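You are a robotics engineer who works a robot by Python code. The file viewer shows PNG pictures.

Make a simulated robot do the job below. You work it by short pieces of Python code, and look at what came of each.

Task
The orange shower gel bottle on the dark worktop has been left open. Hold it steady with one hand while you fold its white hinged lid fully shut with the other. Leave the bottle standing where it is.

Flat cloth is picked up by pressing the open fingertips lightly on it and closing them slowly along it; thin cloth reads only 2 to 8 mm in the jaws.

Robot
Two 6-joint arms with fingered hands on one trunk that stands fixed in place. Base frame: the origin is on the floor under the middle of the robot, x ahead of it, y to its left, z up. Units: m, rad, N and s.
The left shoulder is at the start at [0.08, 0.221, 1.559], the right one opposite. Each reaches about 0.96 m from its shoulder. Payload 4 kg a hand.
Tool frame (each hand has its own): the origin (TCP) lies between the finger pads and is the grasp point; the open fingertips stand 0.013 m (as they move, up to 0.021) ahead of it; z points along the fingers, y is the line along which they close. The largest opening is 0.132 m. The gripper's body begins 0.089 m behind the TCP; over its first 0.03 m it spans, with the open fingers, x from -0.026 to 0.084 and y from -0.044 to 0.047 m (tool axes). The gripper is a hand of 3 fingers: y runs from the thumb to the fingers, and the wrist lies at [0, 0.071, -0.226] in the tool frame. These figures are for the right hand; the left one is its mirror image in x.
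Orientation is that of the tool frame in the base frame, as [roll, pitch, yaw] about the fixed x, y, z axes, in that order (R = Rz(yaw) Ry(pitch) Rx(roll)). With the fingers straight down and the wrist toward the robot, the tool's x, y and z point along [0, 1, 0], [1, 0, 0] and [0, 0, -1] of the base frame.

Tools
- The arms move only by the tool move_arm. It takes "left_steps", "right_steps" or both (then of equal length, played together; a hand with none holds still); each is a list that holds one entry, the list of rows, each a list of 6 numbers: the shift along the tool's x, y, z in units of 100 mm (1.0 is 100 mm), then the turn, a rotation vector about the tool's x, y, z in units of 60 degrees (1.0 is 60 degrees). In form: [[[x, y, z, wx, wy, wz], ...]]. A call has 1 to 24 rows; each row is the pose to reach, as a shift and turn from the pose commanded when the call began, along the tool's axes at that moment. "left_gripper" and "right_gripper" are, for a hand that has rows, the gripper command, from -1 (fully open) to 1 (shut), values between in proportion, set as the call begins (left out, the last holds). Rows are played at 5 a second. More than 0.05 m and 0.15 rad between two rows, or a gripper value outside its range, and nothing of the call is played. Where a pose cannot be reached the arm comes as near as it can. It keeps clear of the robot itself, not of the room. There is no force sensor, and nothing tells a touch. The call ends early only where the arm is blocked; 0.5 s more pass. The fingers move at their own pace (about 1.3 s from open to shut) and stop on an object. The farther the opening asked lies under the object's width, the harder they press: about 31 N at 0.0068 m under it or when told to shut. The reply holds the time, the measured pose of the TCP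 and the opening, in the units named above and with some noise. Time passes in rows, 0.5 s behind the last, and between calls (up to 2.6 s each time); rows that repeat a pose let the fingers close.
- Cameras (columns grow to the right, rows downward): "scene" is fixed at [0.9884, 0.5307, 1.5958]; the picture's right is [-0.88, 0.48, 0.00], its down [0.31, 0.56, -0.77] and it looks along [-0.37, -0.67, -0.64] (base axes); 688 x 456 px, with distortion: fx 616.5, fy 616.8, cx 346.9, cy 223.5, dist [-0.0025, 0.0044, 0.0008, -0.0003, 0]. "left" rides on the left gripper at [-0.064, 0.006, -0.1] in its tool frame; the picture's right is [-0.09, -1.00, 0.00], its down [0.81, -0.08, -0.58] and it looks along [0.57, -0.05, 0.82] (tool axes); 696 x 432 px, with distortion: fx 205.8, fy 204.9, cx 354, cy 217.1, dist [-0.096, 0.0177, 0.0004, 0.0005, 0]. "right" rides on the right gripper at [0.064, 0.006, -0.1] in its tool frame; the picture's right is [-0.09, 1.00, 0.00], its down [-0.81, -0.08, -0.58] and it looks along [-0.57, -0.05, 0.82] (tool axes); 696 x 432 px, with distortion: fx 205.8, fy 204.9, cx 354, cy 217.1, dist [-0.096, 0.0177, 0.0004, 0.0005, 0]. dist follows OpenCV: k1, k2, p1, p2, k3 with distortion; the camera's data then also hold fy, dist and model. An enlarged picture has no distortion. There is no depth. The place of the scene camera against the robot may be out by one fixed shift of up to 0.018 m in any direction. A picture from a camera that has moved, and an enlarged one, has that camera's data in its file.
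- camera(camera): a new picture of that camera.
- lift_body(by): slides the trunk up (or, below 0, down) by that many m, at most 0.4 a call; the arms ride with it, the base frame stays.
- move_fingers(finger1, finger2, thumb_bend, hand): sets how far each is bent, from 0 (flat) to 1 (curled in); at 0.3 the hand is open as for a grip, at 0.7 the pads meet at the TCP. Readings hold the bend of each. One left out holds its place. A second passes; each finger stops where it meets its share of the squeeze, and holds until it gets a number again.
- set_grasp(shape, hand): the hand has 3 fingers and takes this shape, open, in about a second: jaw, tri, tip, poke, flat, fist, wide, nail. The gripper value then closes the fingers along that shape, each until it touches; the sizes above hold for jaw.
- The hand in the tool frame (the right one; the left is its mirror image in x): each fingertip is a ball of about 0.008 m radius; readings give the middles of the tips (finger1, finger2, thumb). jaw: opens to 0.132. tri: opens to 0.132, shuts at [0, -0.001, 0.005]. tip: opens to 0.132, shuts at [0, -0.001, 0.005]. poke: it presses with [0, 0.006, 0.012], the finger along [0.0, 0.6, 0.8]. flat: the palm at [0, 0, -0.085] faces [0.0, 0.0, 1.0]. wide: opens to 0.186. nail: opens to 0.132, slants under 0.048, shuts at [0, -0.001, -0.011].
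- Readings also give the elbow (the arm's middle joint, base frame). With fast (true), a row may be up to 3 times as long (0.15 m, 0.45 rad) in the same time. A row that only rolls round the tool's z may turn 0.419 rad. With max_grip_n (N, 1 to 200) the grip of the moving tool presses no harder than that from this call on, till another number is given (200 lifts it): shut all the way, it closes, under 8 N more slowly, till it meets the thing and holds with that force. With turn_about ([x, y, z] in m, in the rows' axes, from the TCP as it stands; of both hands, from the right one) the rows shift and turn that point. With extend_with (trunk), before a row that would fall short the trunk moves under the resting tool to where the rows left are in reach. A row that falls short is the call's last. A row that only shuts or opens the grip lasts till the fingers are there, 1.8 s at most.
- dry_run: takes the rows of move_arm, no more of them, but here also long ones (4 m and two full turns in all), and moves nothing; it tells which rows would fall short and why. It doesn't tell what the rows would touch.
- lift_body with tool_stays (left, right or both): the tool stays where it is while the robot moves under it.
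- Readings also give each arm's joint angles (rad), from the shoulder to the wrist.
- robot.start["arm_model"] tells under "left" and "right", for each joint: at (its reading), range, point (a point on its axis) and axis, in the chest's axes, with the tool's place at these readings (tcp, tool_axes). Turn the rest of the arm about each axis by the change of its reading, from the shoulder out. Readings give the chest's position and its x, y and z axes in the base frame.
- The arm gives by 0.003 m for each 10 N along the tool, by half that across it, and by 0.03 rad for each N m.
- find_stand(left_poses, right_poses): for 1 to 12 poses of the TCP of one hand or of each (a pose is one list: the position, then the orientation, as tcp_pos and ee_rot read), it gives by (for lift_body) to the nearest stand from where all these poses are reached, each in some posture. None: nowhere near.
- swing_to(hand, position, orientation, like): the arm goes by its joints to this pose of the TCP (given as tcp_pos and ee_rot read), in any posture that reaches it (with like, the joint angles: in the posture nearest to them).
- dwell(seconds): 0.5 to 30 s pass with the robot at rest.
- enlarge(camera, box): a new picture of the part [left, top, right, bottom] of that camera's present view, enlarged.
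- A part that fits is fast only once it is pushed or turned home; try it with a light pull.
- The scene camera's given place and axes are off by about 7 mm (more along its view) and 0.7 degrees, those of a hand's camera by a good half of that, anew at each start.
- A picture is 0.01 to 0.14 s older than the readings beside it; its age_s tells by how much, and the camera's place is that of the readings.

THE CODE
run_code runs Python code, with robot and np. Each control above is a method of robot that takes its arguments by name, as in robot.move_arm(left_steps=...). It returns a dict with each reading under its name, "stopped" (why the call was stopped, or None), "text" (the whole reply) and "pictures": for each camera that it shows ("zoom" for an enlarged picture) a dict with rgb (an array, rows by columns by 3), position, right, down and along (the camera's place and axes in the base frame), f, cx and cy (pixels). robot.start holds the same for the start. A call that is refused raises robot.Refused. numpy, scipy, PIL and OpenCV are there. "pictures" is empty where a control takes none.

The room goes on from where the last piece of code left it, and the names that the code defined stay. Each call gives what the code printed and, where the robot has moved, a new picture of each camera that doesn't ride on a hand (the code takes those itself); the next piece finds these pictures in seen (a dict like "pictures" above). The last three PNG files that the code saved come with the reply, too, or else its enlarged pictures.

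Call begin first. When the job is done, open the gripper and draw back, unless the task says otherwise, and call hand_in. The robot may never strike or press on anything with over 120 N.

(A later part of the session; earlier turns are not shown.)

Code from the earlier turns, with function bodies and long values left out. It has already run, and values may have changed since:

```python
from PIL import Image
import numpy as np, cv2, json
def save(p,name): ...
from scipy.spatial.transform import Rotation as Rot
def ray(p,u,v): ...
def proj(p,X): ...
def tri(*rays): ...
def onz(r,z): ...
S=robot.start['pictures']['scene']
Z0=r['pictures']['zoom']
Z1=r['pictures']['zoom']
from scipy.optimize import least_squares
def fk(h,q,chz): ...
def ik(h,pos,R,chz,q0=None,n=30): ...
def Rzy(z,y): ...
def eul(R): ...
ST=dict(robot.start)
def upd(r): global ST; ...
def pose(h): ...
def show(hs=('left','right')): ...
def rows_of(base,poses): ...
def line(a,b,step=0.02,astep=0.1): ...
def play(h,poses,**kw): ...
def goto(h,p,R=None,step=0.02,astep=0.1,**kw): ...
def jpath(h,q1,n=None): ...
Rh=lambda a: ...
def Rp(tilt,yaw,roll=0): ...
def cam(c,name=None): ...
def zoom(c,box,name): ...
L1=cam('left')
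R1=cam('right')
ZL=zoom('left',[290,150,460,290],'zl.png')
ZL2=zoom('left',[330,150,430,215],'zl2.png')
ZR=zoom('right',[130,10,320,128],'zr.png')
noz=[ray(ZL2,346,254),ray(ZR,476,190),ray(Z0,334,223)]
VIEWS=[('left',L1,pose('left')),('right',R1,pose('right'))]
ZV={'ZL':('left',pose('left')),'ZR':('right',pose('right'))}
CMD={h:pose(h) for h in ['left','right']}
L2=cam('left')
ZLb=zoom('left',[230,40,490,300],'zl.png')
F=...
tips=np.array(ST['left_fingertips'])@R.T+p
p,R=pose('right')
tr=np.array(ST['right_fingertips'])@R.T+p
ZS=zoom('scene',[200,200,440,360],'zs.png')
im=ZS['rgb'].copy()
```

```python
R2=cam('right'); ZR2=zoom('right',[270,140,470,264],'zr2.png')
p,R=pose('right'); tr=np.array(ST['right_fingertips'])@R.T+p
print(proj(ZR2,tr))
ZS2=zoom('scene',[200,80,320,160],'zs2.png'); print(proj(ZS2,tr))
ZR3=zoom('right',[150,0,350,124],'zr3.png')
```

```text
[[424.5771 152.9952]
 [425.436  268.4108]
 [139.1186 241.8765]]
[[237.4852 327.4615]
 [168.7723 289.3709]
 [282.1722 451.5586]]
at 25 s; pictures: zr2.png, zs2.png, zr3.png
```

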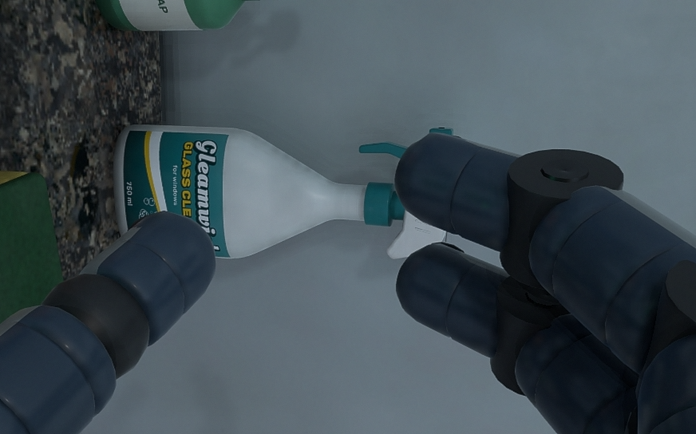

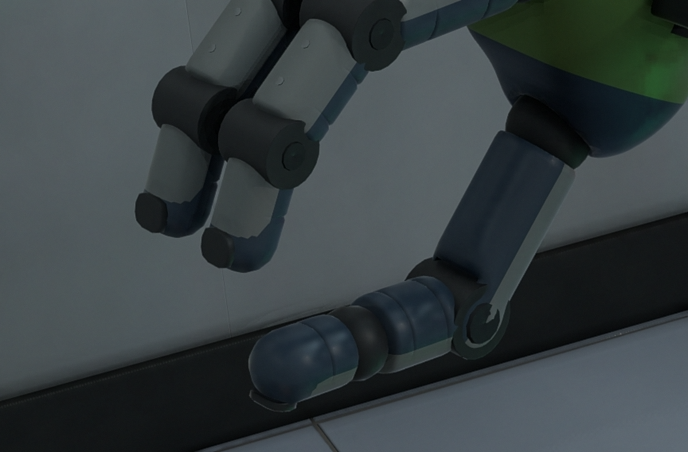

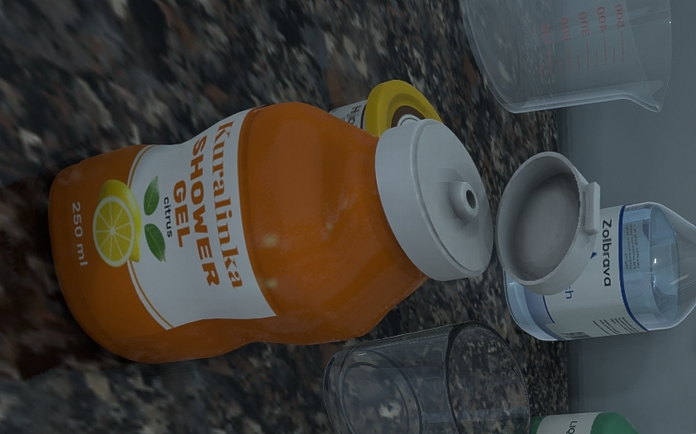

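```python
def corr(p,e):
    A=np.stack([p['right'],p['down'],p['along']],1)
    A2=A@Rot.from_rotvec(e[3:]).as_matrix()
    q=dict(p); q['position']=np.array(p['position'])+A@e[:3]; q['right'],q['down'],q['along']=A2.T
    return q
for p_,c in [(ZL,'left'),(ZL2,'left'),(ZLb,'left'),(ZR,'right'),(ZR2,'right'),(ZR3,'right'),(Z0,'scene'),(ZS,'scene'),(ZS2,'scene'),(Z1,'scene')]: p_['cam']=c
F['noz']+=[(Z0,334,223),(ZR3,471,200)]
F['tabL']+=[(Z0,236,113),(ZR3,596,184)]
F['tabR']+=[(Z0,221,66),(ZR3,596,233)]
F['lemon']+=[(ZR3,114,231)]; F['250']+=[(ZR3,79,234)]; F['citrus']+=[(ZR3,168,217)]; F['TL']+=[(ZR3,248,110)]; F['TR']+=[(ZR3,277,316)]
KN=[(ZR2,tr[0],441,181),(ZR2,tr[1],438,285),(ZR2,tr[2],173,254),
    (ZS2,tr[0],241,239),(ZS2,tr[1],174,205),(ZS2,tr[2],286,363),
    (ZS,tips[2],297,116),(ZS,tips[0],387,312),(ZS,tips[1],389,347),
    (ZLb,tips[0],131,234),(ZLb,tips[1],147,289),(ZLb,tips[2],533,296)]
CI={'left':0,'right':1,'scene':2}
def BA():
    names=list(F); X0=np.array([tri(*[ray(*a) for a in F[k]])[0] for k in names])
    def res(x):
        E=x[:18].reshape(3,6); X=x[18:].reshape(-1,3); out=[]
        for k,Xi in zip(names,X):
            for p,u,v in F[k]:
                o,d=ray(corr(p,E[CI[p['cam']]]),u,v); out+=list(np.cross(Xi-o,d)/0.0008)
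        for p,Xi,u,v in KN:
            o,d=ray(corr(p,E[CI[p['cam']]]),u,v); out+=list(np.cross(Xi-o,d)/0.0012)
        sg=np.array([[.003]*3+[.005]*3,[.003]*3+[.005]*3,[.012]*3+[.008]*3])
        return np.r_[out,(E/sg).ravel()]
    s=least_squares(res,np.r_[np.zeros(18),X0.ravel()],x_scale=0.01)
    E=s.x[:18].reshape(3,6); X=dict(zip(names,s.x[18:].reshape(-1,3)))
    print('rms',np.sqrt(np.mean(s.fun**2)),'max',np.abs(s.fun).max()); print(E)
    for k in X: print(k,X[k])
    return E,X
E,X=BA()
C=lambda p:corr(p,E[CI[p['cam']]])
```

```text
rms 0.5883587755875042 max 2.7930397245338674
[[-0.0013  0.0001  0.0052 -0.0066 -0.0009 -0.0008]
 [-0.0035 -0.0032 -0.0051  0.0027 -0.0025  0.0083]
 [-0.0018  0.0119  0.0003 -0.0094  0.0008 -0.0016]]
noz [ 0.8504 -0.0061  1.0502]
tabL [ 0.8654 -0.0011  1.0877]
tabR [ 0.8639 -0.0143  1.0878]
lemon [ 0.8283 -0.0057  0.9133]
250 [ 0.8277 -0.0039  0.8942]
citrus [ 0.8302 -0.0041  0.9396]
TL [0.8409 0.0257 0.9739]
TR [ 0.8354 -0.0365  0.9755]
at 25 s; pictures: none, as the robot has not moved
```

```python
B=np.array([0.8504,-0.0061,0]); yaw=np.radians(-6.5); n_=np.array([np.cos(yaw),np.sin(yaw),0]); w_=np.array([-np.sin(yaw),np.cos(yaw),0])
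def onpl(r,P,n):
    o,d=r; return o+d*((P-o)@n)/(d@n)
def loc(P): return np.array([(P-B)@n_,(P-B)@w_,P[2]])
im=ZLb['rgb'].astype(float); hsv=cv2.cvtColor(ZLb['rgb'],cv2.COLOR_RGB2HSV)
m=(hsv[...,0]>5)&(hsv[...,0]<18)&(hsv[...,1]>170)&(hsv[...,2]>45)
for v in range(150,360,12):
    us=np.where(m[v,270:400])[0]+270
    if len(us): print(v,loc(onpl(ray(C(ZLb),us.min()-.5,v),B,n_)),loc(onpl(ray(C(ZLb),us.max()+.5,v),B,n_)))
print('cap',[loc(onpl(ray(C(ZLb),u,v),B,n_)) for u,v in [(311,111),(379,117),(310,139),(377,144)]])
print('base front',loc(onpl(ray(C(ZLb),326,357),B-0.02*n_,n_)))
print('hinge',loc(tri(ray(C(ZL2),337,233),ray(C(ZR),507,222),ray(C(ZR3),495,232))[0]))
print('tab',loc(X['tabL']),loc(X['tabR']))
```

```text
150 [-0.      0.0162  1.0244] [ 0.     -0.0159  1.0271]
162 [0.     0.0189 1.0175] [ 0.     -0.0175  1.0205]
174 [0.     0.0229 1.0102] [ 0.     -0.0211  1.0138]
186 [0.     0.0265 1.0027] [-0.     -0.0248  1.0068]
198 [0.     0.0302 0.9948] [ 0.     -0.0287  0.9994]
210 [0.     0.0328 0.9867] [-0.     -0.0321  0.9917]
222 [0.     0.0335 0.9784] [ 0.     -0.0336  0.9834]
234 [-0.      0.0335  0.9697] [ 0.     -0.0345  0.9747]
246 [0.     0.0237 0.9614] [0.     0.023  0.9614]
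270 [0.     0.0196 0.942 ] [-0.     -0.0245  0.9449]
282 [-0.      0.0079  0.9322] [ 0.     -0.009   0.9333]
294 [0.     0.0314 0.9195] [-0.      0.0306  0.9196]
306 [0.     0.033  0.9077] [0.     0.0242 0.9082]
318 [0.     0.033  0.8953] [ 0.     -0.0345  0.8991]
330 [-0.      0.0331  0.8821] [ 0.     -0.0347  0.8857]
342 [-0.      0.0331  0.8682] [ 0.     -0.0349  0.8716]
354 [-0.      0.0097  0.8545] [ 0.     -0.0232  0.856 ]
cap [array([0.    , 0.0191, 1.0441]), array([ 0.    , -0.0193,  1.0446]), array([-0.    ,  0.0191,  1.03  ]), array([ 0.    , -0.0205,  1.0308])]
base front [-0.02   -0.0011  0.8718]
hinge [ 0.0137 -0.0016  1.0493]
tab [0.0143 0.0066 1.0877] [ 0.0143 -0.0066  1.0878]
at 25 s; pictures: none, as the robot has not moved
```

```python
RH=Rh(6.5); G=B+np.array([0,0,0.951])-0.002*n_
print([q.round(2) for q in ik('left',G,RH,ST['chest position'][2],n=6)])
goto('left',G-0.09*n_,RH,step=0.015); 
goto('left',G,RH,step=0.01); upd(robot.dwell(seconds=0.5)); show(['left']); print(loc(pose('left')[0]))
L3=cam('left'); ZS3=zoom('scene',[170,220,410,400],'zs.png')
```

```text
[array([-0.23,  0.57,  0.  ,  0.87, -1.37,  0.59,  2.9 ]), array([-0.23,  0.57,  0.  ,  0.87,  1.77, -0.59, -0.24])]
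left [ 0.8479 -0.0038  0.9522] [-2.345  1.566 -2.458] w 0.1318 bend [0.3, 0.3, 0.3] q [-0.23, 0.548, 0.0, 0.911, 1.74, -0.592, -0.202]
chest [0.0053, -0.0005, 1.3303] stopped None t 28.8
[-0.0027  0.002   0.9522]
at 29 s; pictures: scene, left.png, zs.png
```

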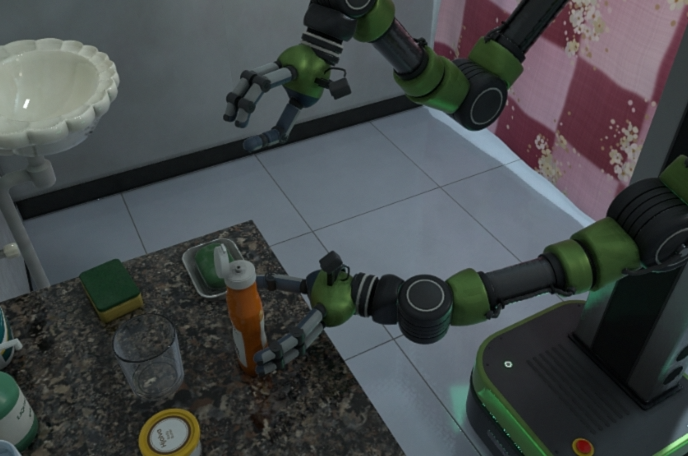

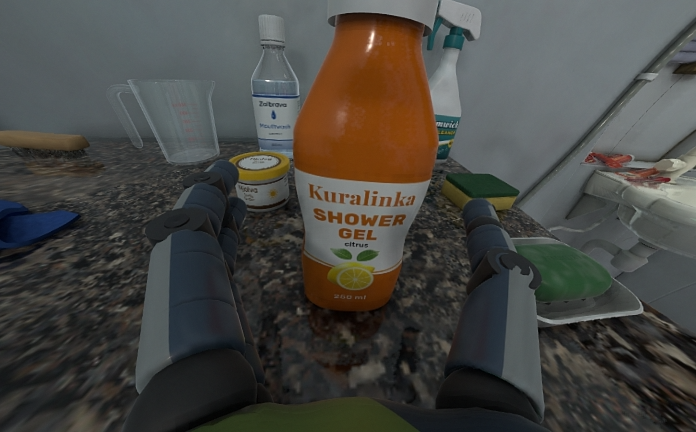

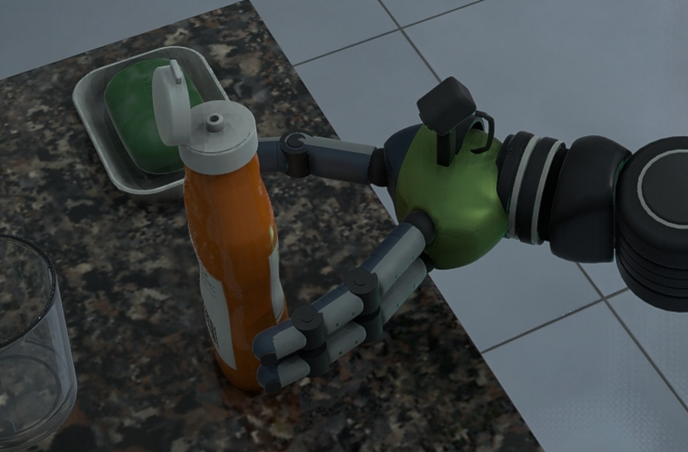

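```python
goto('left',CMD['left'][0]-0.002*w_+np.array([0,0,-0.004]),left_gripper=-0.3); print(loc(pose('left')[0]),ST['left_gripper_width'])
L3=cam('left')
for v in (150,220,280):
    hsv=cv2.cvtColor(L3['rgb'],cv2.COLOR_RGB2HSV); m=(hsv[...,0]>5)&(hsv[...,0]<18)&(hsv[...,1]>170)&(hsv[...,2]>40)
    us=np.where(m[v,270:470])[0]+270; L3['cam']='left'
    if len(us): print(v,loc(onpl(ray(C(L3),us.min()-.5,v),B,n_)),loc(onpl(ray(C(L3),us.max()+.5,v),B,n_)))
play('left',[CMD['left']]*8,left_gripper=1,max_grip_n=14); show(['left']); print(ST['left_fingertips'],loc(pose('left')[0]))
L4=cam('left'); ZS3=zoom('scene',[170,220,410,400],'zs.png'); Z2=zoom('scene',[200,235,280,300],'z.png')
```

```text
[-0.0022 -0.0005  0.9467] 0.0847
150 [0.     0.0351 0.9756] [ 0.     -0.0345  0.9822]
280 [0.     0.0346 0.8736] [-0.     -0.0367  0.8808]
left [ 0.8483 -0.0065  0.9467] [-2.709  1.567 -2.823] w 0.0567 bend [0.52, 0.53, 0.53] q [-0.236, 0.553, 0.0, 0.89, 1.766, -0.59, -0.232]
chest [0.0053, -0.0005, 1.3303] stopped None t 33.6
[[-0.0115, 0.0365, 0.0044], [0.0118, 0.0363, 0.0048], [-0.0003, -0.0368, 0.0034]] [-0.002  -0.0006  0.9467]
at 34 s; pictures: scene, left.png, zs.png, z.png
```

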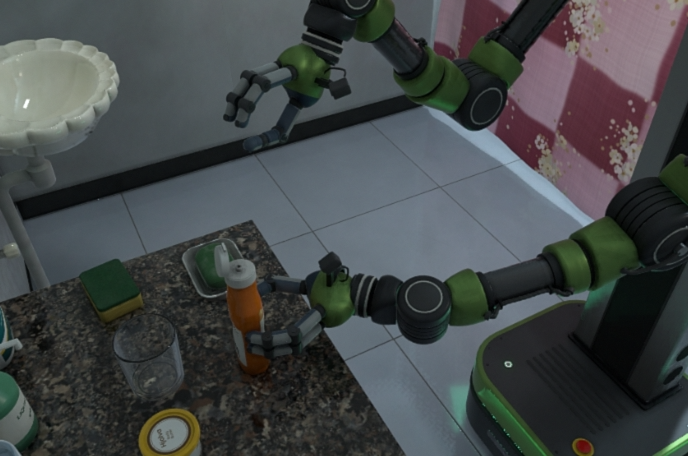

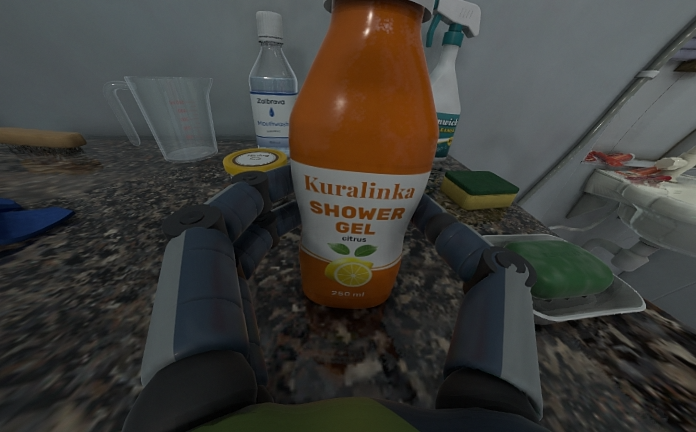

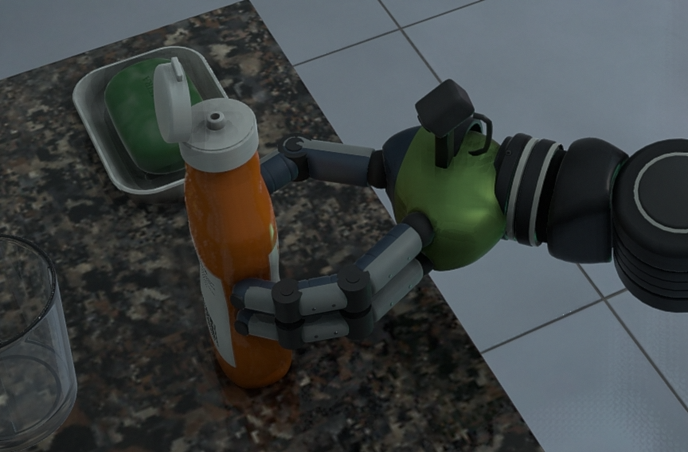

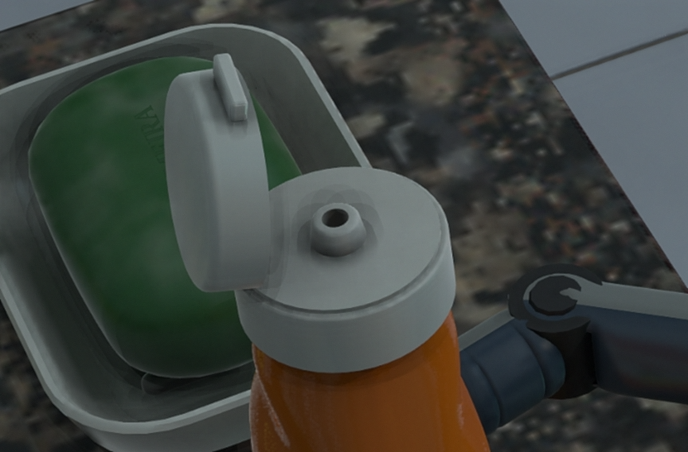

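```python
r=upd(robot.move_fingers(finger1=0.3,finger2=0.3,thumb_bend=0.5,hand='right')); upd(robot.dwell(seconds=0.5)); print(ST['right_fingertips'])
TH=np.array([0,-0.042,0.004]); chz=ST['chest position'][2]
def W(n,w,z): return B+n*n_+w*w_+np.array([0,0,z])
for tilt,yw in [(15,35),(20,35),(25,35),(20,45)]:
    RR=Rp(tilt,yw,180)
    print(tilt,yw,[[q.round(2) for q in ik('right',W(*a)-RR@TH,RR,chz,n=8) if q[5]<0] for a in [(0.05,0,1.13),(0.05,0,1.07),(-0.01,0,1.05)]])
```

```text
[[0.0122, 0.074, 0.0061], [-0.0122, 0.0735, 0.0059], [0.0004, -0.0424, 0.0039]]
15 35 [[array([-0.16,  1.18,  0.  ,  0.79,  0.41, -1.1 ,  2.68])], [array([-0.16,  1.11,  0.  ,  0.76,  0.43, -1.  ,  2.63])], [array([-0.19,  0.88,  0.  ,  1.17,  0.38, -1.16,  2.73])]]
20 35 [[array([-0.15,  1.1 ,  0.  ,  0.92,  0.45, -1.06,  2.67])], [array([-0.15,  1.03,  0.  ,  0.88,  0.48, -0.97,  2.61])], [array([-0.18,  0.81,  0.  ,  1.24,  0.42, -1.09,  2.71])]]
25 35 [[array([-0.14,  1.03,  0.  ,  1.01,  0.5 , -1.01,  2.65])], [array([-0.14,  0.96,  0.  ,  0.96,  0.54, -0.91,  2.58])], [array([-0.17,  0.76,  0.  ,  1.3 ,  0.47, -1.02,  2.68])]]
20 45 [[array([-0.11,  1.17,  0.  ,  0.76,  0.65, -1.1 ,  2.43])], [array([-0.11,  1.11,  0.  ,  0.71,  0.69, -1.01,  2.35])], [array([-0.13,  0.86,  0.  ,  1.15,  0.61, -1.15,  2.5 ])]]
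at 35 s; pictures: scene
```

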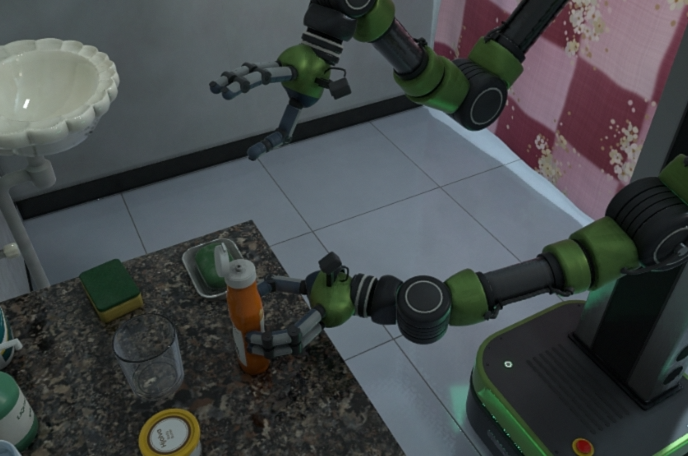

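```python
RR=Rp(20,35,180)
qh=[q for q in ik('right',W(0.03,-0.07,1.16)-RR@TH,RR,chz,n=10) if q[5]<0]; print(qh)
ps=jpath('right',qh[0]); print(len(ps))
HP=np.array([[0.012,0.074,0.006],[-0.012,0.074,0.006],[0,-0.042,0.004],[0,-0.062,-0.04],[0.075,0,-0.1]])
for p,R in ps[::2]+[ps[-1]]:
    P=HP@R.T+p; print(p,'minz',P[:,2].min().round(3),'d lid',np.linalg.norm(P-W(0.015,0,1.08),axis=1).min().round(3),'d lcam',np.linalg.norm(P-L4['position'],axis=1).min().round(3))
```

```text
[array([-0.0554,  1.0302,  0.    ,  1.1583,  0.5013, -1.2554,  2.6723])]
27
[ 0.783  -0.1477  1.1591] minz 1.112 d lid 0.171 d lcam 0.191
[ 0.8009 -0.1594  1.1657] minz 1.119 d lid 0.168 d lcam 0.197
[ 0.8154 -0.1709  1.1696] minz 1.126 d lid 0.168 d lcam 0.198
[ 0.8267 -0.1814  1.1708] minz 1.132 d lid 0.168 d lcam 0.199
[ 0.835  -0.1898  1.1694] minz 1.137 d lid 0.167 d lcam 0.202
[ 0.8406 -0.1955  1.1658] minz 1.138 d lid 0.16 d lcam 0.205
[ 0.8438 -0.1977  1.1606] minz 1.138 d lid 0.154 d lcam 0.209
[ 0.845  -0.1959  1.1545] minz 1.138 d lid 0.148 d lcam 0.212
[ 0.8448 -0.1899  1.1484] minz 1.138 d lid 0.144 d lcam 0.216
[ 0.8436 -0.1795  1.1432] minz 1.134 d lid 0.141 d lcam 0.221
[ 0.8419 -0.165   1.1399] minz 1.122 d lid 0.135 d lcam 0.221
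[ 0.8402 -0.1468  1.1394] minz 1.114 d lid 0.124 d lcam 0.216
[ 0.8391 -0.1257  1.1423] minz 1.113 d lid 0.114 d lcam 0.206
[ 0.8388 -0.1025  1.1494] minz 1.118 d lid 0.107 d lcam 0.179
[ 0.8388 -0.1025  1.1494] minz 1.118 d lid 0.107 d lcam 0.179
at 35 s; pictures: none, as the robot has not moved
```

```python
play('right',ps); upd(robot.dwell(seconds=0.5)); show()
def thumb():
    p,R=pose('right'); return loc(p+R@np.array(ST['right_fingertips'][2]))
print(thumb())
R3=cam('right')
```

```text
left [ 0.8484 -0.0065  0.9467] [-2.709  1.567 -2.823] w 0.0567 bend [0.52, 0.53, 0.53] q [-0.236, 0.552, 0.0, 0.894, 1.765, -0.588, -0.23]
right [ 0.8384 -0.1025  1.1485] [-2.795 -0.003 -0.964] w 0.1012 bend [0.3, 0.3, 0.5] q [-0.059, 1.019, 0.0, 1.194, 0.49, -1.271, 2.684]
chest [0.0056, -0.0001, 1.33] stopped None t 42.4
[ 0.0302 -0.0702  1.1592]
at 42 s; pictures: scene, right.png
```

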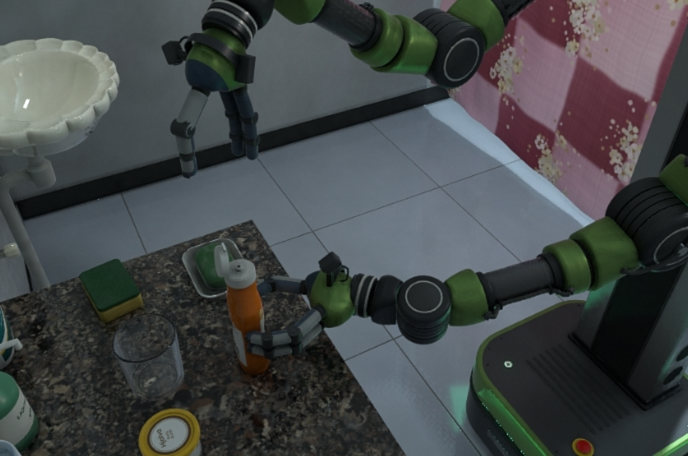

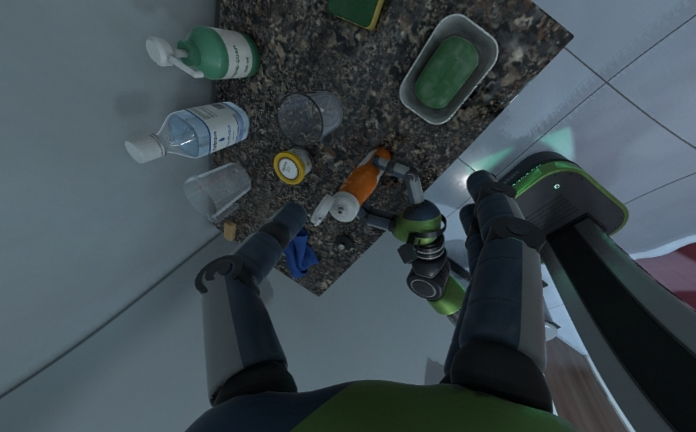

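```python
TH=np.array([0,-0.0422,0.004])
def tgo(n,w,z,step=0.01,**kw): return goto('right',W(n,w,z)-RR@TH,RR,step=step,**kw)
def zat(c,P,half,name):
    p=robot.camera(camera=c)['pictures'][c]; p['cam']=c; u,v=proj(C(p),P)[0]
    q=zoom(c,[u-half*1.6,v-half,u+half*1.6,v+half],name); q['cam']=c; return q
ZRa=zat('right',W(0.005,0,1.06),32,'a.png')
tgo(0.05,-0.002,1.135); upd(robot.dwell(seconds=0.5)); print(thumb())
ZRb=zat('right',W(0.015,0,1.07),50,'b.png'); ZSb=zat('scene',W(0.015,0,1.085),50,'c.png')
```

```text
[ 0.0498 -0.0026  1.1342]
at 45 s; pictures: scene, a.png, b.png, c.png
```

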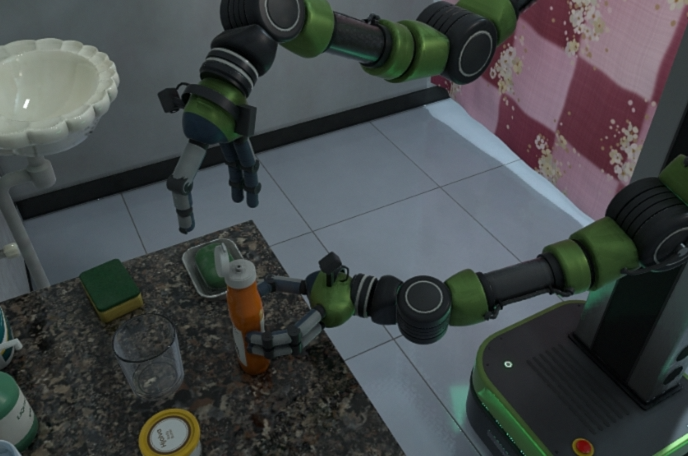

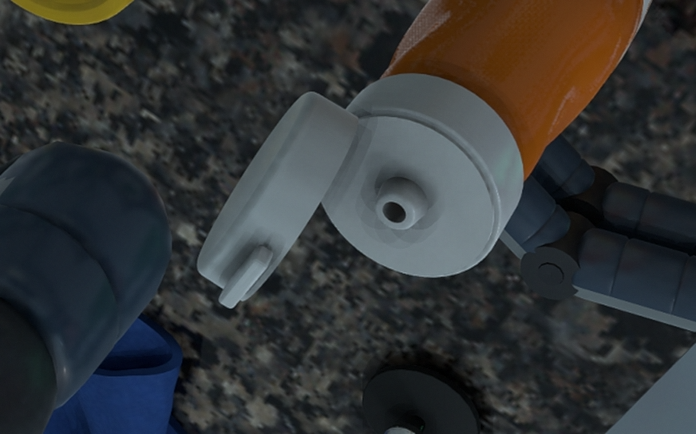

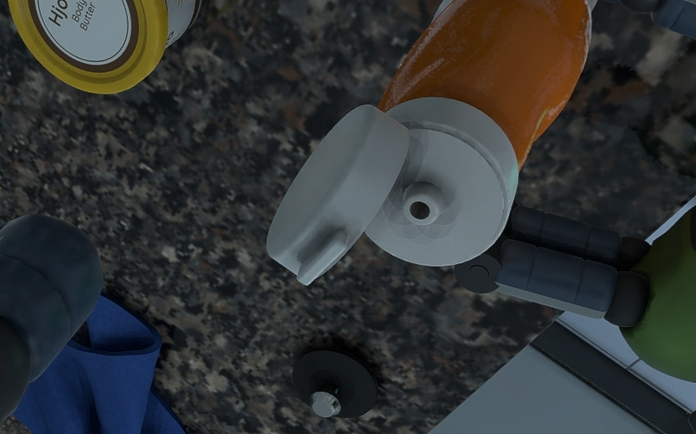

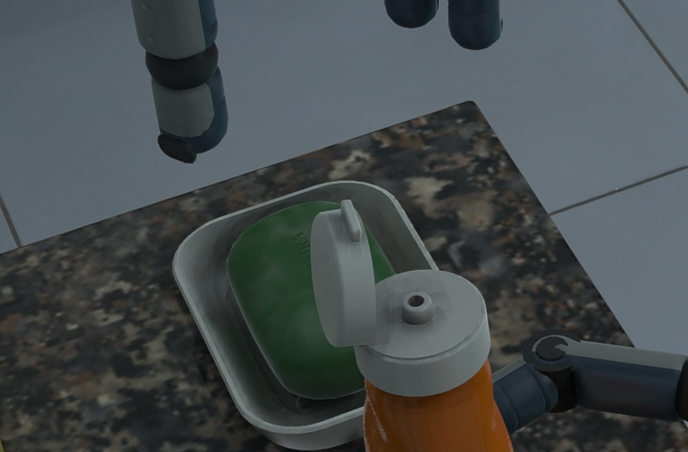

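```python
X2,e=tri(ray(C(ZRa),394,213),ray(C(ZRb),419,210),ray(C(ZSb),416,300)); print(loc(X2),e)
print('tab',loc(tri(ray(C(ZRa),263,250),ray(C(ZRb),341,233),ray(C(ZSb),346,203))[0]),loc(tri(ray(C(ZRa),228,303),ray(C(ZRb),303,280),ray(C(ZSb),356,236))[0]))
def model(th,c=(0,0),zt=1.0445,r=0.019,t=0.0095,hn=0.019):
    a=np.linspace(0,2*np.pi,60); th=np.radians(th)
    out=[np.array([W(c[0]+r*np.cos(x),c[1]+r*np.sin(x),zt) for x in a])]
    for b in (0,t):
        pts=[]
        for x in a:
            s=hn-r*np.cos(x)
            pts.append(W(c[0]+hn-s*np.cos(th)+b*np.sin(th),c[1]+r*np.sin(x),zt+s*np.sin(th)+b*np.cos(th)))
        out.append(np.array(pts))
    return out
def over(p,curves,name):
    im=p['rgb'].copy()
    for cv_,col in zip(curves,[(255,0,0),(0,255,0),(0,200,255),(255,255,0)]):
        for u,v in proj(C(p),cv_): cv2.circle(im,(int(u),int(v)),1,col,-1)
    Image.fromarray(im).save(name)
c0=loc(X2)[:2]
for p,nm in [(ZRa,'a.png'),(ZRb,'b.png'),(ZSb,'c.png')]: over(p,model(82,c0,zt=X2[2]-0.006),nm)
```

```text
[ 0.0004 -0.0007  1.0509] [0.0008, 0.0015, 0.0009]
tab [ 0.0149 -0.0083  1.0869] [0.0143 0.0066 1.0875]
at 45 s; pictures: a.png, b.png, c.png
```

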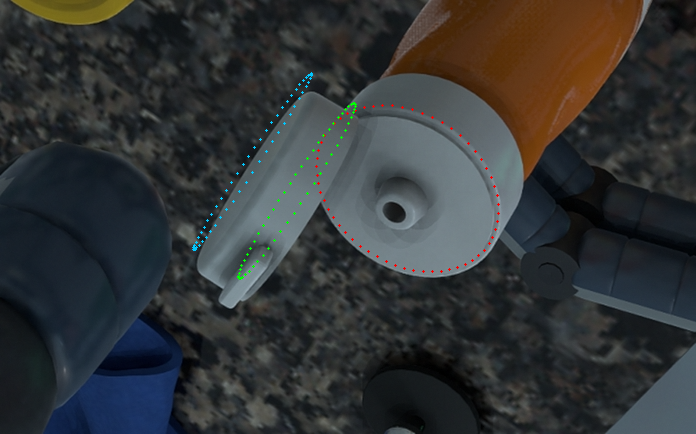

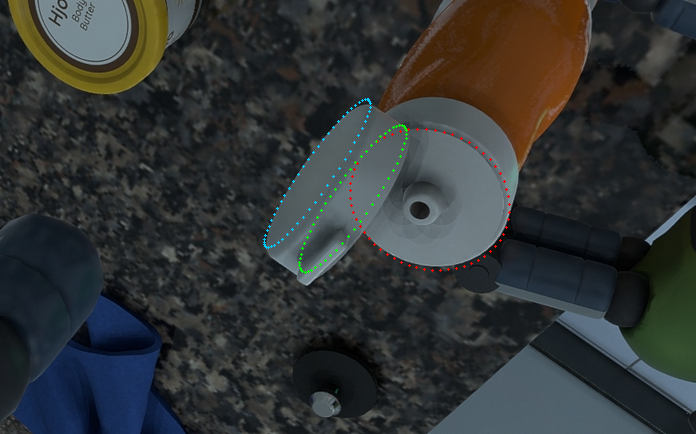

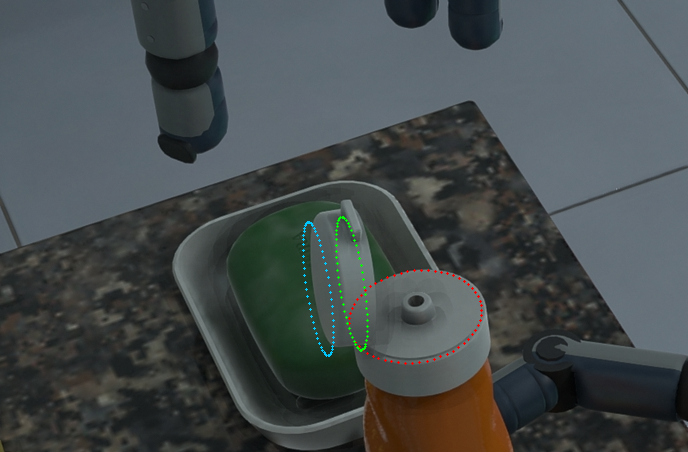

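```python
def arc(th,a=0.027,b=0.0175):
    t=np.radians(th); return (0.018-a*np.cos(t)+b*np.sin(t),-0.0005,1.046+a*np.sin(t)+b*np.cos(t))
def tposes(pts): return [(W(*q)-RR@TH,RR) for q in pts]
tgo(0.046,-0.0005,1.074,step=0.01); print(thumb())
ZRc=zat('right',W(0.015,0,1.06),60,'a.png')
play('right',tposes([(0.041,-0.0005,1.0745),(0.036,-0.0005,1.075)]+[arc(t) for t in range(80,39,-5)])); print(thumb(),arc(40),ST['right_bend'],ST['left_gripper_width'])
ZRd=zat('right',W(0.005,0,1.06),60,'b.png'); ZSd=zat('scene',W(0.005,0,1.06),45,'c.png')
```

```text
[ 0.0472 -0.0005  1.0719]
[ 0.0099 -0.0009  1.075 ] (np.float64(0.008565583205302029), -0.0005, np.float64(1.0767610432161188)) [0.3, 0.3, 0.5] 0.0568
at 49 s; pictures: scene, a.png, b.png, c.png
```

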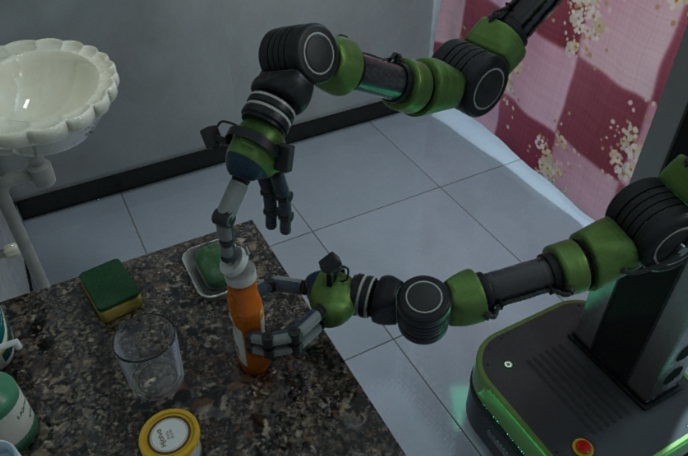

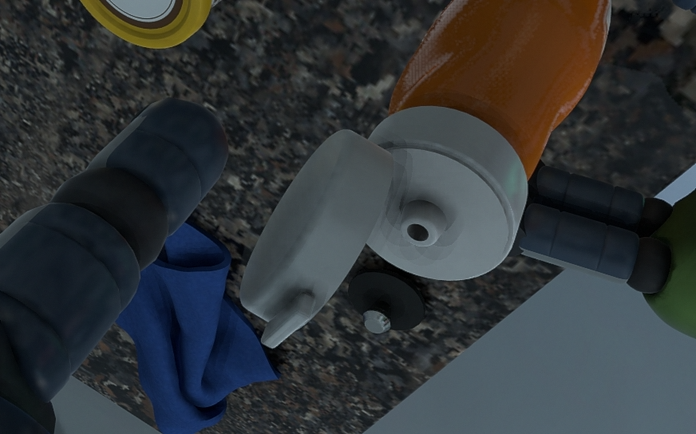

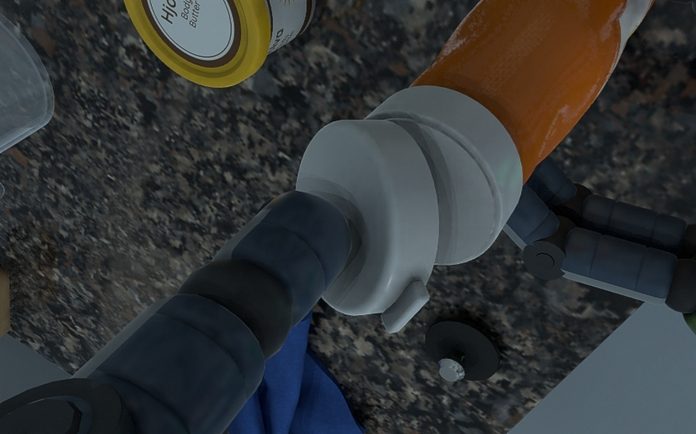

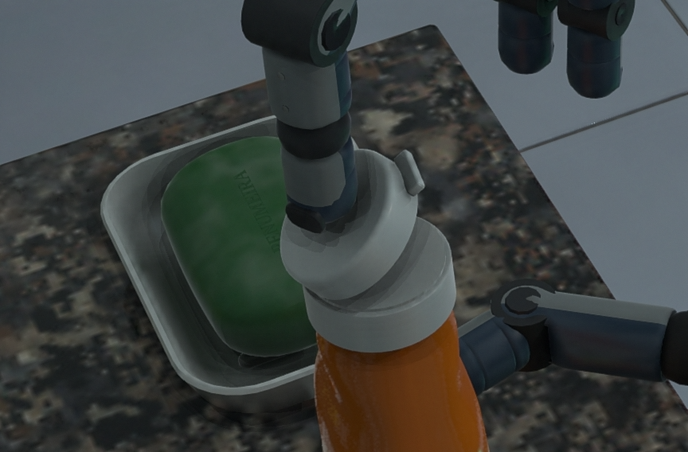

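```python
play('right',tposes([arc(t,a=0.028) for t in range(36,-1,-4)])); print(thumb(),arc(0,a=0.028),ST['right_bend'],ST['right_fingertips'][2],ST['left_gripper_width'],loc(pose('left')[0]))
ZRe=zat('right',W(0.0,0,1.05),50,'b.png'); ZSe=zat('scene',W(0.0,0,1.052),36,'c.png')
```

```text
[-0.0083 -0.0014  1.0626] (np.float64(-0.010000000000000002), -0.0005, np.float64(1.0635000000000001)) [0.3, 0.3, 0.5] [0.0004, -0.0424, 0.0039] 0.0568 [-0.0022 -0.0002  0.9468]
at 52 s; pictures: scene, b.png, c.png
```

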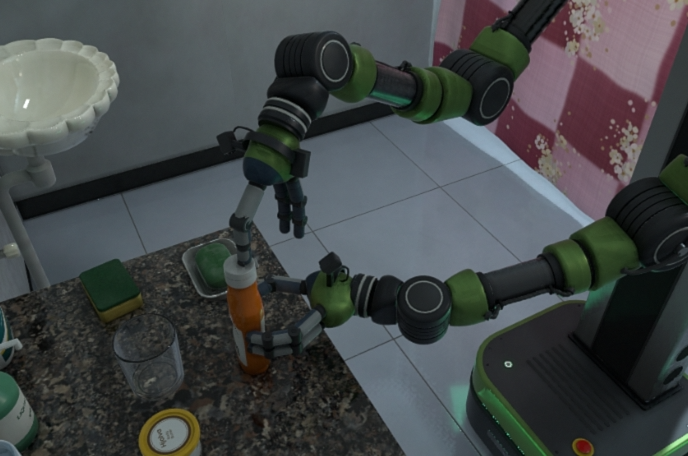

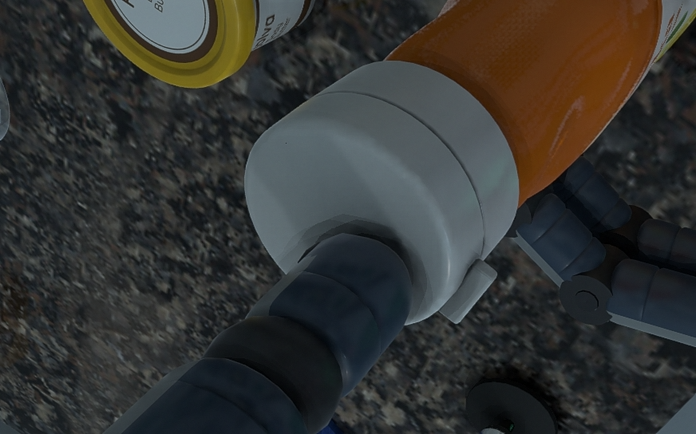

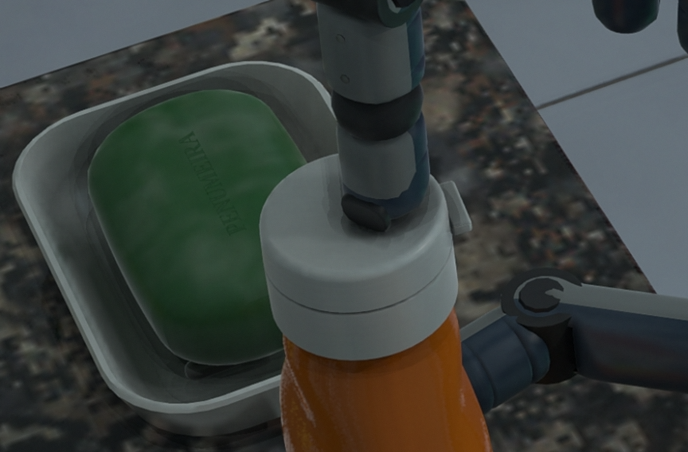

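```python
for dz in (0.0015,0.003,0.0045):
    play('right',tposes([(-0.010,-0.0005,1.0635-dz)]*2)); print(dz,thumb(),ST['right_bend'],ST['right_fingertips'][2],ST['left_gripper_width'],loc(pose('left')[0]))
ZRf=zat('right',W(0.0,0,1.05),50,'b.png'); ZSf=zat('scene',W(0.0,0,1.052),36,'c.png')
```

```text
0.0015 [-0.0074 -0.0008  1.0631] [0.3, 0.3, 0.5] [0.0001, -0.0434, 0.0034] 0.0568 [-0.002  -0.0002  0.9467]
0.003 [-0.0083 -0.0008  1.062 ] [0.3, 0.3, 0.5] [-0.0005, -0.0424, 0.0043] 0.0568 [-0.0022 -0.0002  0.9468]
0.0045 [-0.01    0.0005  1.0633] [0.3, 0.3, 0.5] [-0.0005, -0.0424, 0.0043] 0.0568 [-0.0023 -0.0003  0.9467]
at 53 s; pictures: scene, b.png, c.png
```

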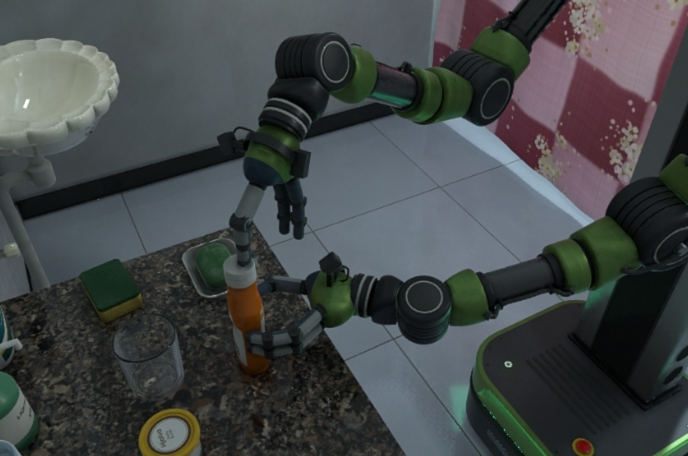

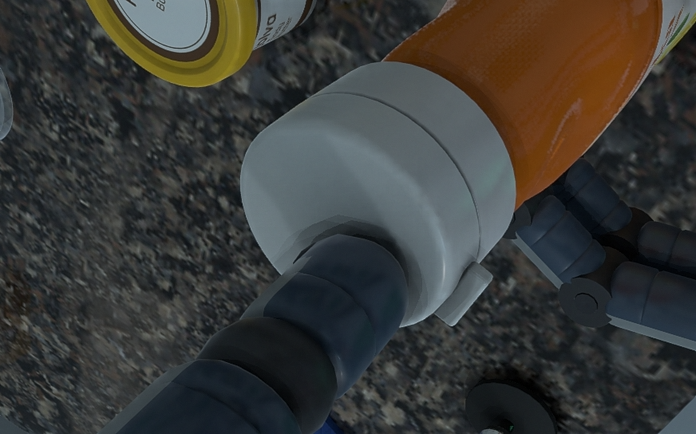

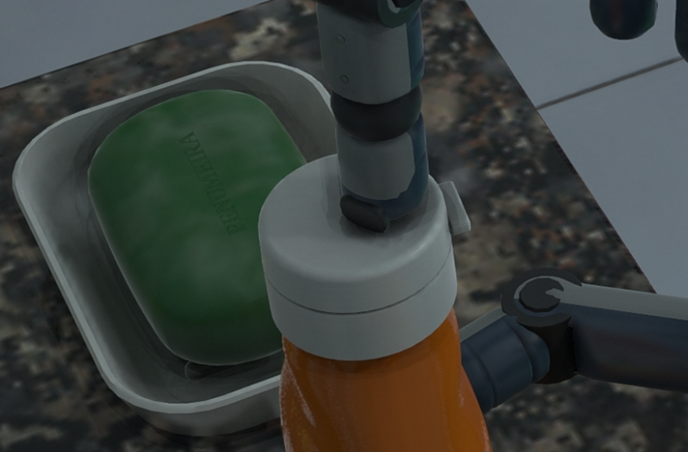

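```python
tgo(-0.010,-0.0005,1.068,step=0.004); tgo(-0.005,-0.005,1.11,step=0.01); upd(robot.dwell(seconds=2)); print(thumb(),ST['left_gripper_width'])
ZRg=zat('right',W(0.0,0,1.05),36,'b.png'); ZSg=zat('scene',W(0.0,0,1.052),36,'c.png'); L5=cam('left')
```

```text
[-0.0024 -0.0034  1.1089] 0.0568
at 58 s; pictures: scene, b.png, c.png, left.png
```

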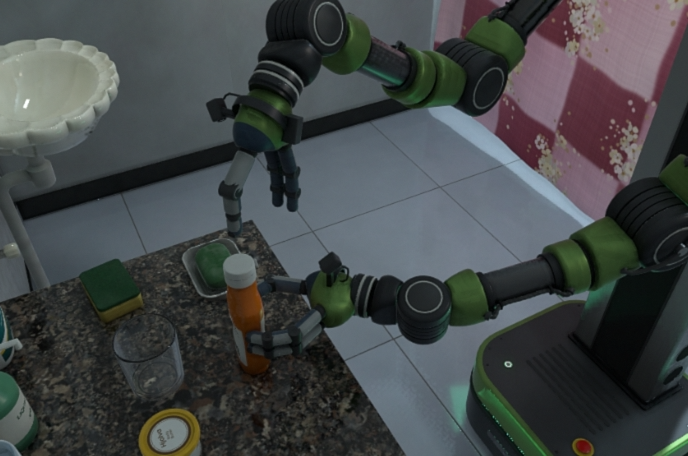

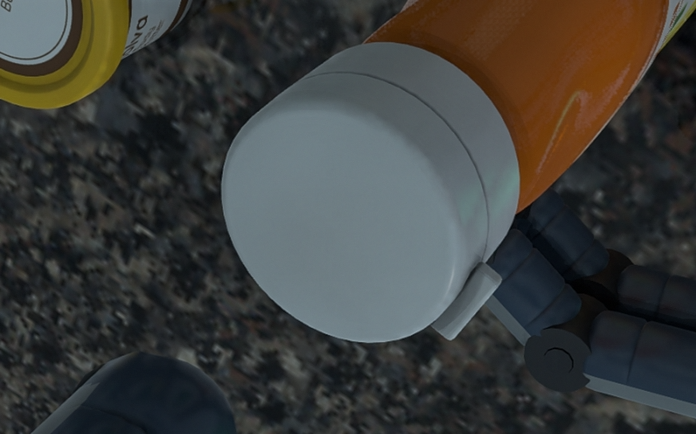

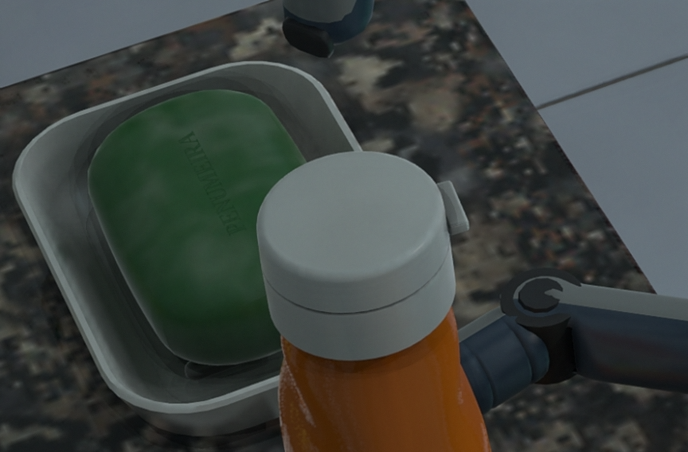

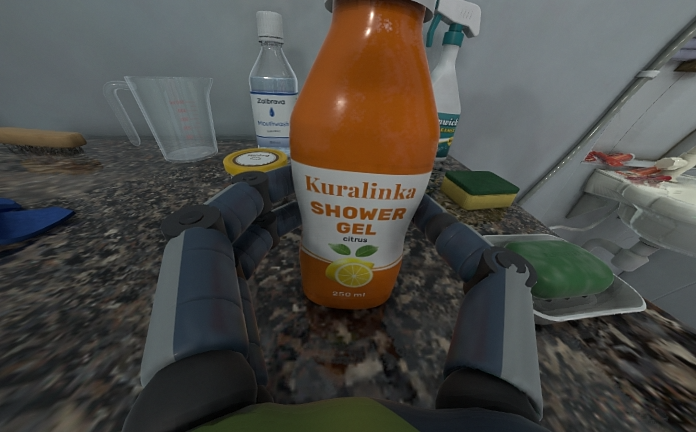

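```python
tgo(-0.02,-0.05,1.15,step=0.015); tgo(-0.07,-0.15,1.17,step=0.02); play('right',[CMD['right']]*3,right_gripper=-1)
play('left',[CMD['left']]*7,left_gripper=-1); print(ST['left_gripper_width'])
goto('left',CMD['left'][0]-0.08*n_,step=0.01); goto('left',CMD['left'][0]-0.03*n_+np.array([0,0,0.04]),step=0.015); upd(robot.dwell(seconds=2)); show()
L6=cam('left'); ZLh=zat('left',W(0,0,1.045),36,'a.png'); ZSh=zoom('scene',[180,220,300,390],'c.png'); ZSi=zat('scene',W(0.0,0,1.052),36,'b.png')
```

```text
0.1306
left [0.7381 0.0053 0.9867] [-2.518  1.566 -2.631] w 0.1306 bend [0.3, 0.3, 0.31] q [-0.267, 0.199, 0.0, 1.536, 1.309, -0.567, 0.309]
right [ 0.728  -0.17    1.1583] [-2.795 -0.004 -0.963] w 0.1318 bend [0.3, 0.3, 0.27] q [0.056, 0.796, 0.0, 1.714, 0.562, -1.571, 2.765]
chest [0.0046, -0.0017, 1.3304] stopped None t 71.0
at 71 s; pictures: scene, a.png, c.png, b.png
```

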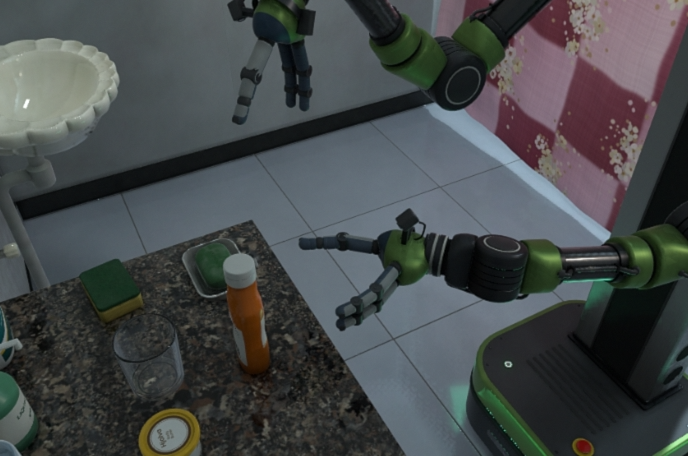

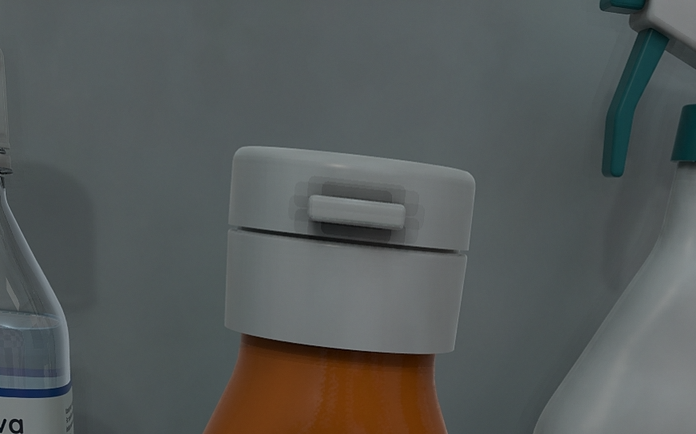

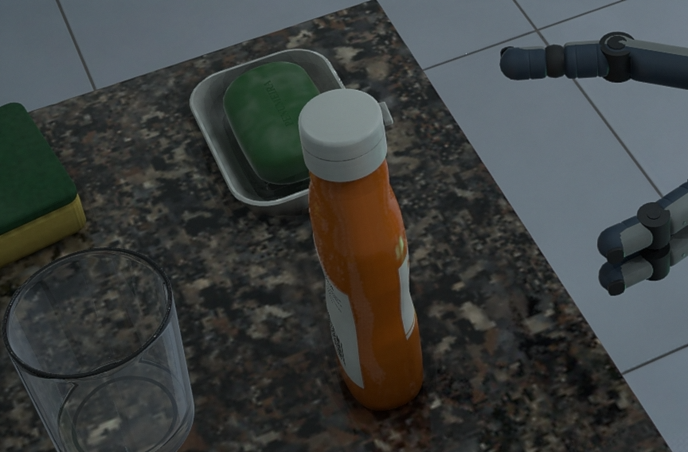

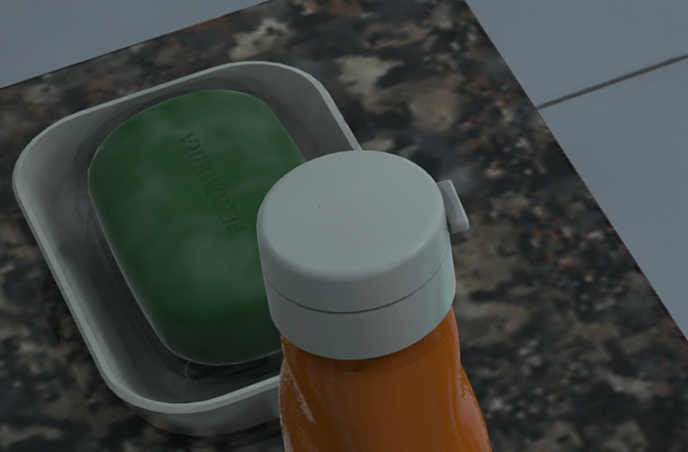

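```python
goto('left',CMD['left'][0]+np.array([-0.05,0.06,0.02]),step=0.02); upd(robot.dwell(seconds=1)); show()
ZSh=zoom('scene',[180,220,300,390],'c.png')
```

```text
left [0.6897 0.065  1.0105] [-2.518  1.566 -2.631] w 0.1306 bend [0.3, 0.3, 0.31] q [-0.15, 0.047, 0.0, 1.792, 1.244, -0.705, 0.421]
right [ 0.7276 -0.1695  1.1586] [-2.795 -0.004 -0.963] w 0.1318 bend [0.3, 0.3, 0.27] q [0.056, 0.796, 0.0, 1.714, 0.562, -1.569, 2.765]
chest [0.0043, -0.0015, 1.3304] stopped None t 73.6
at 74 s; pictures: scene, c.png
```

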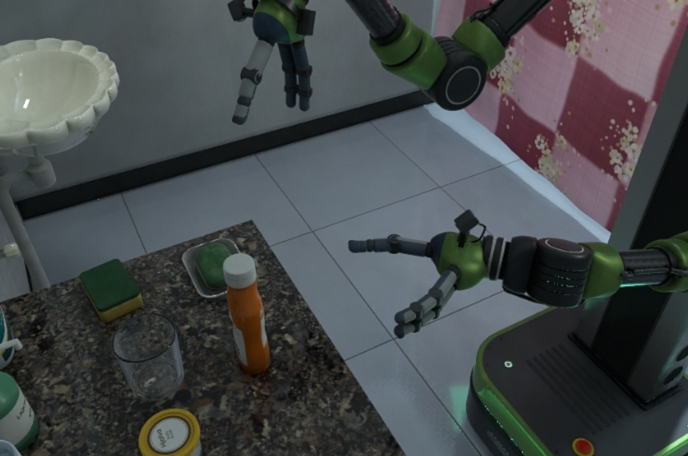

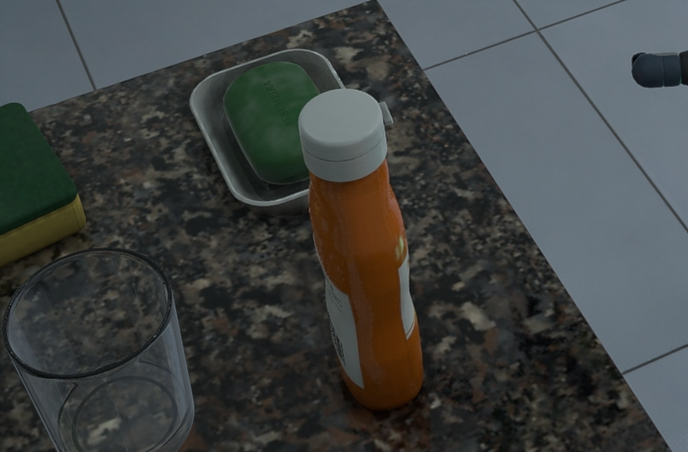

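Request:
hand_in()

```text
Handed in.
```

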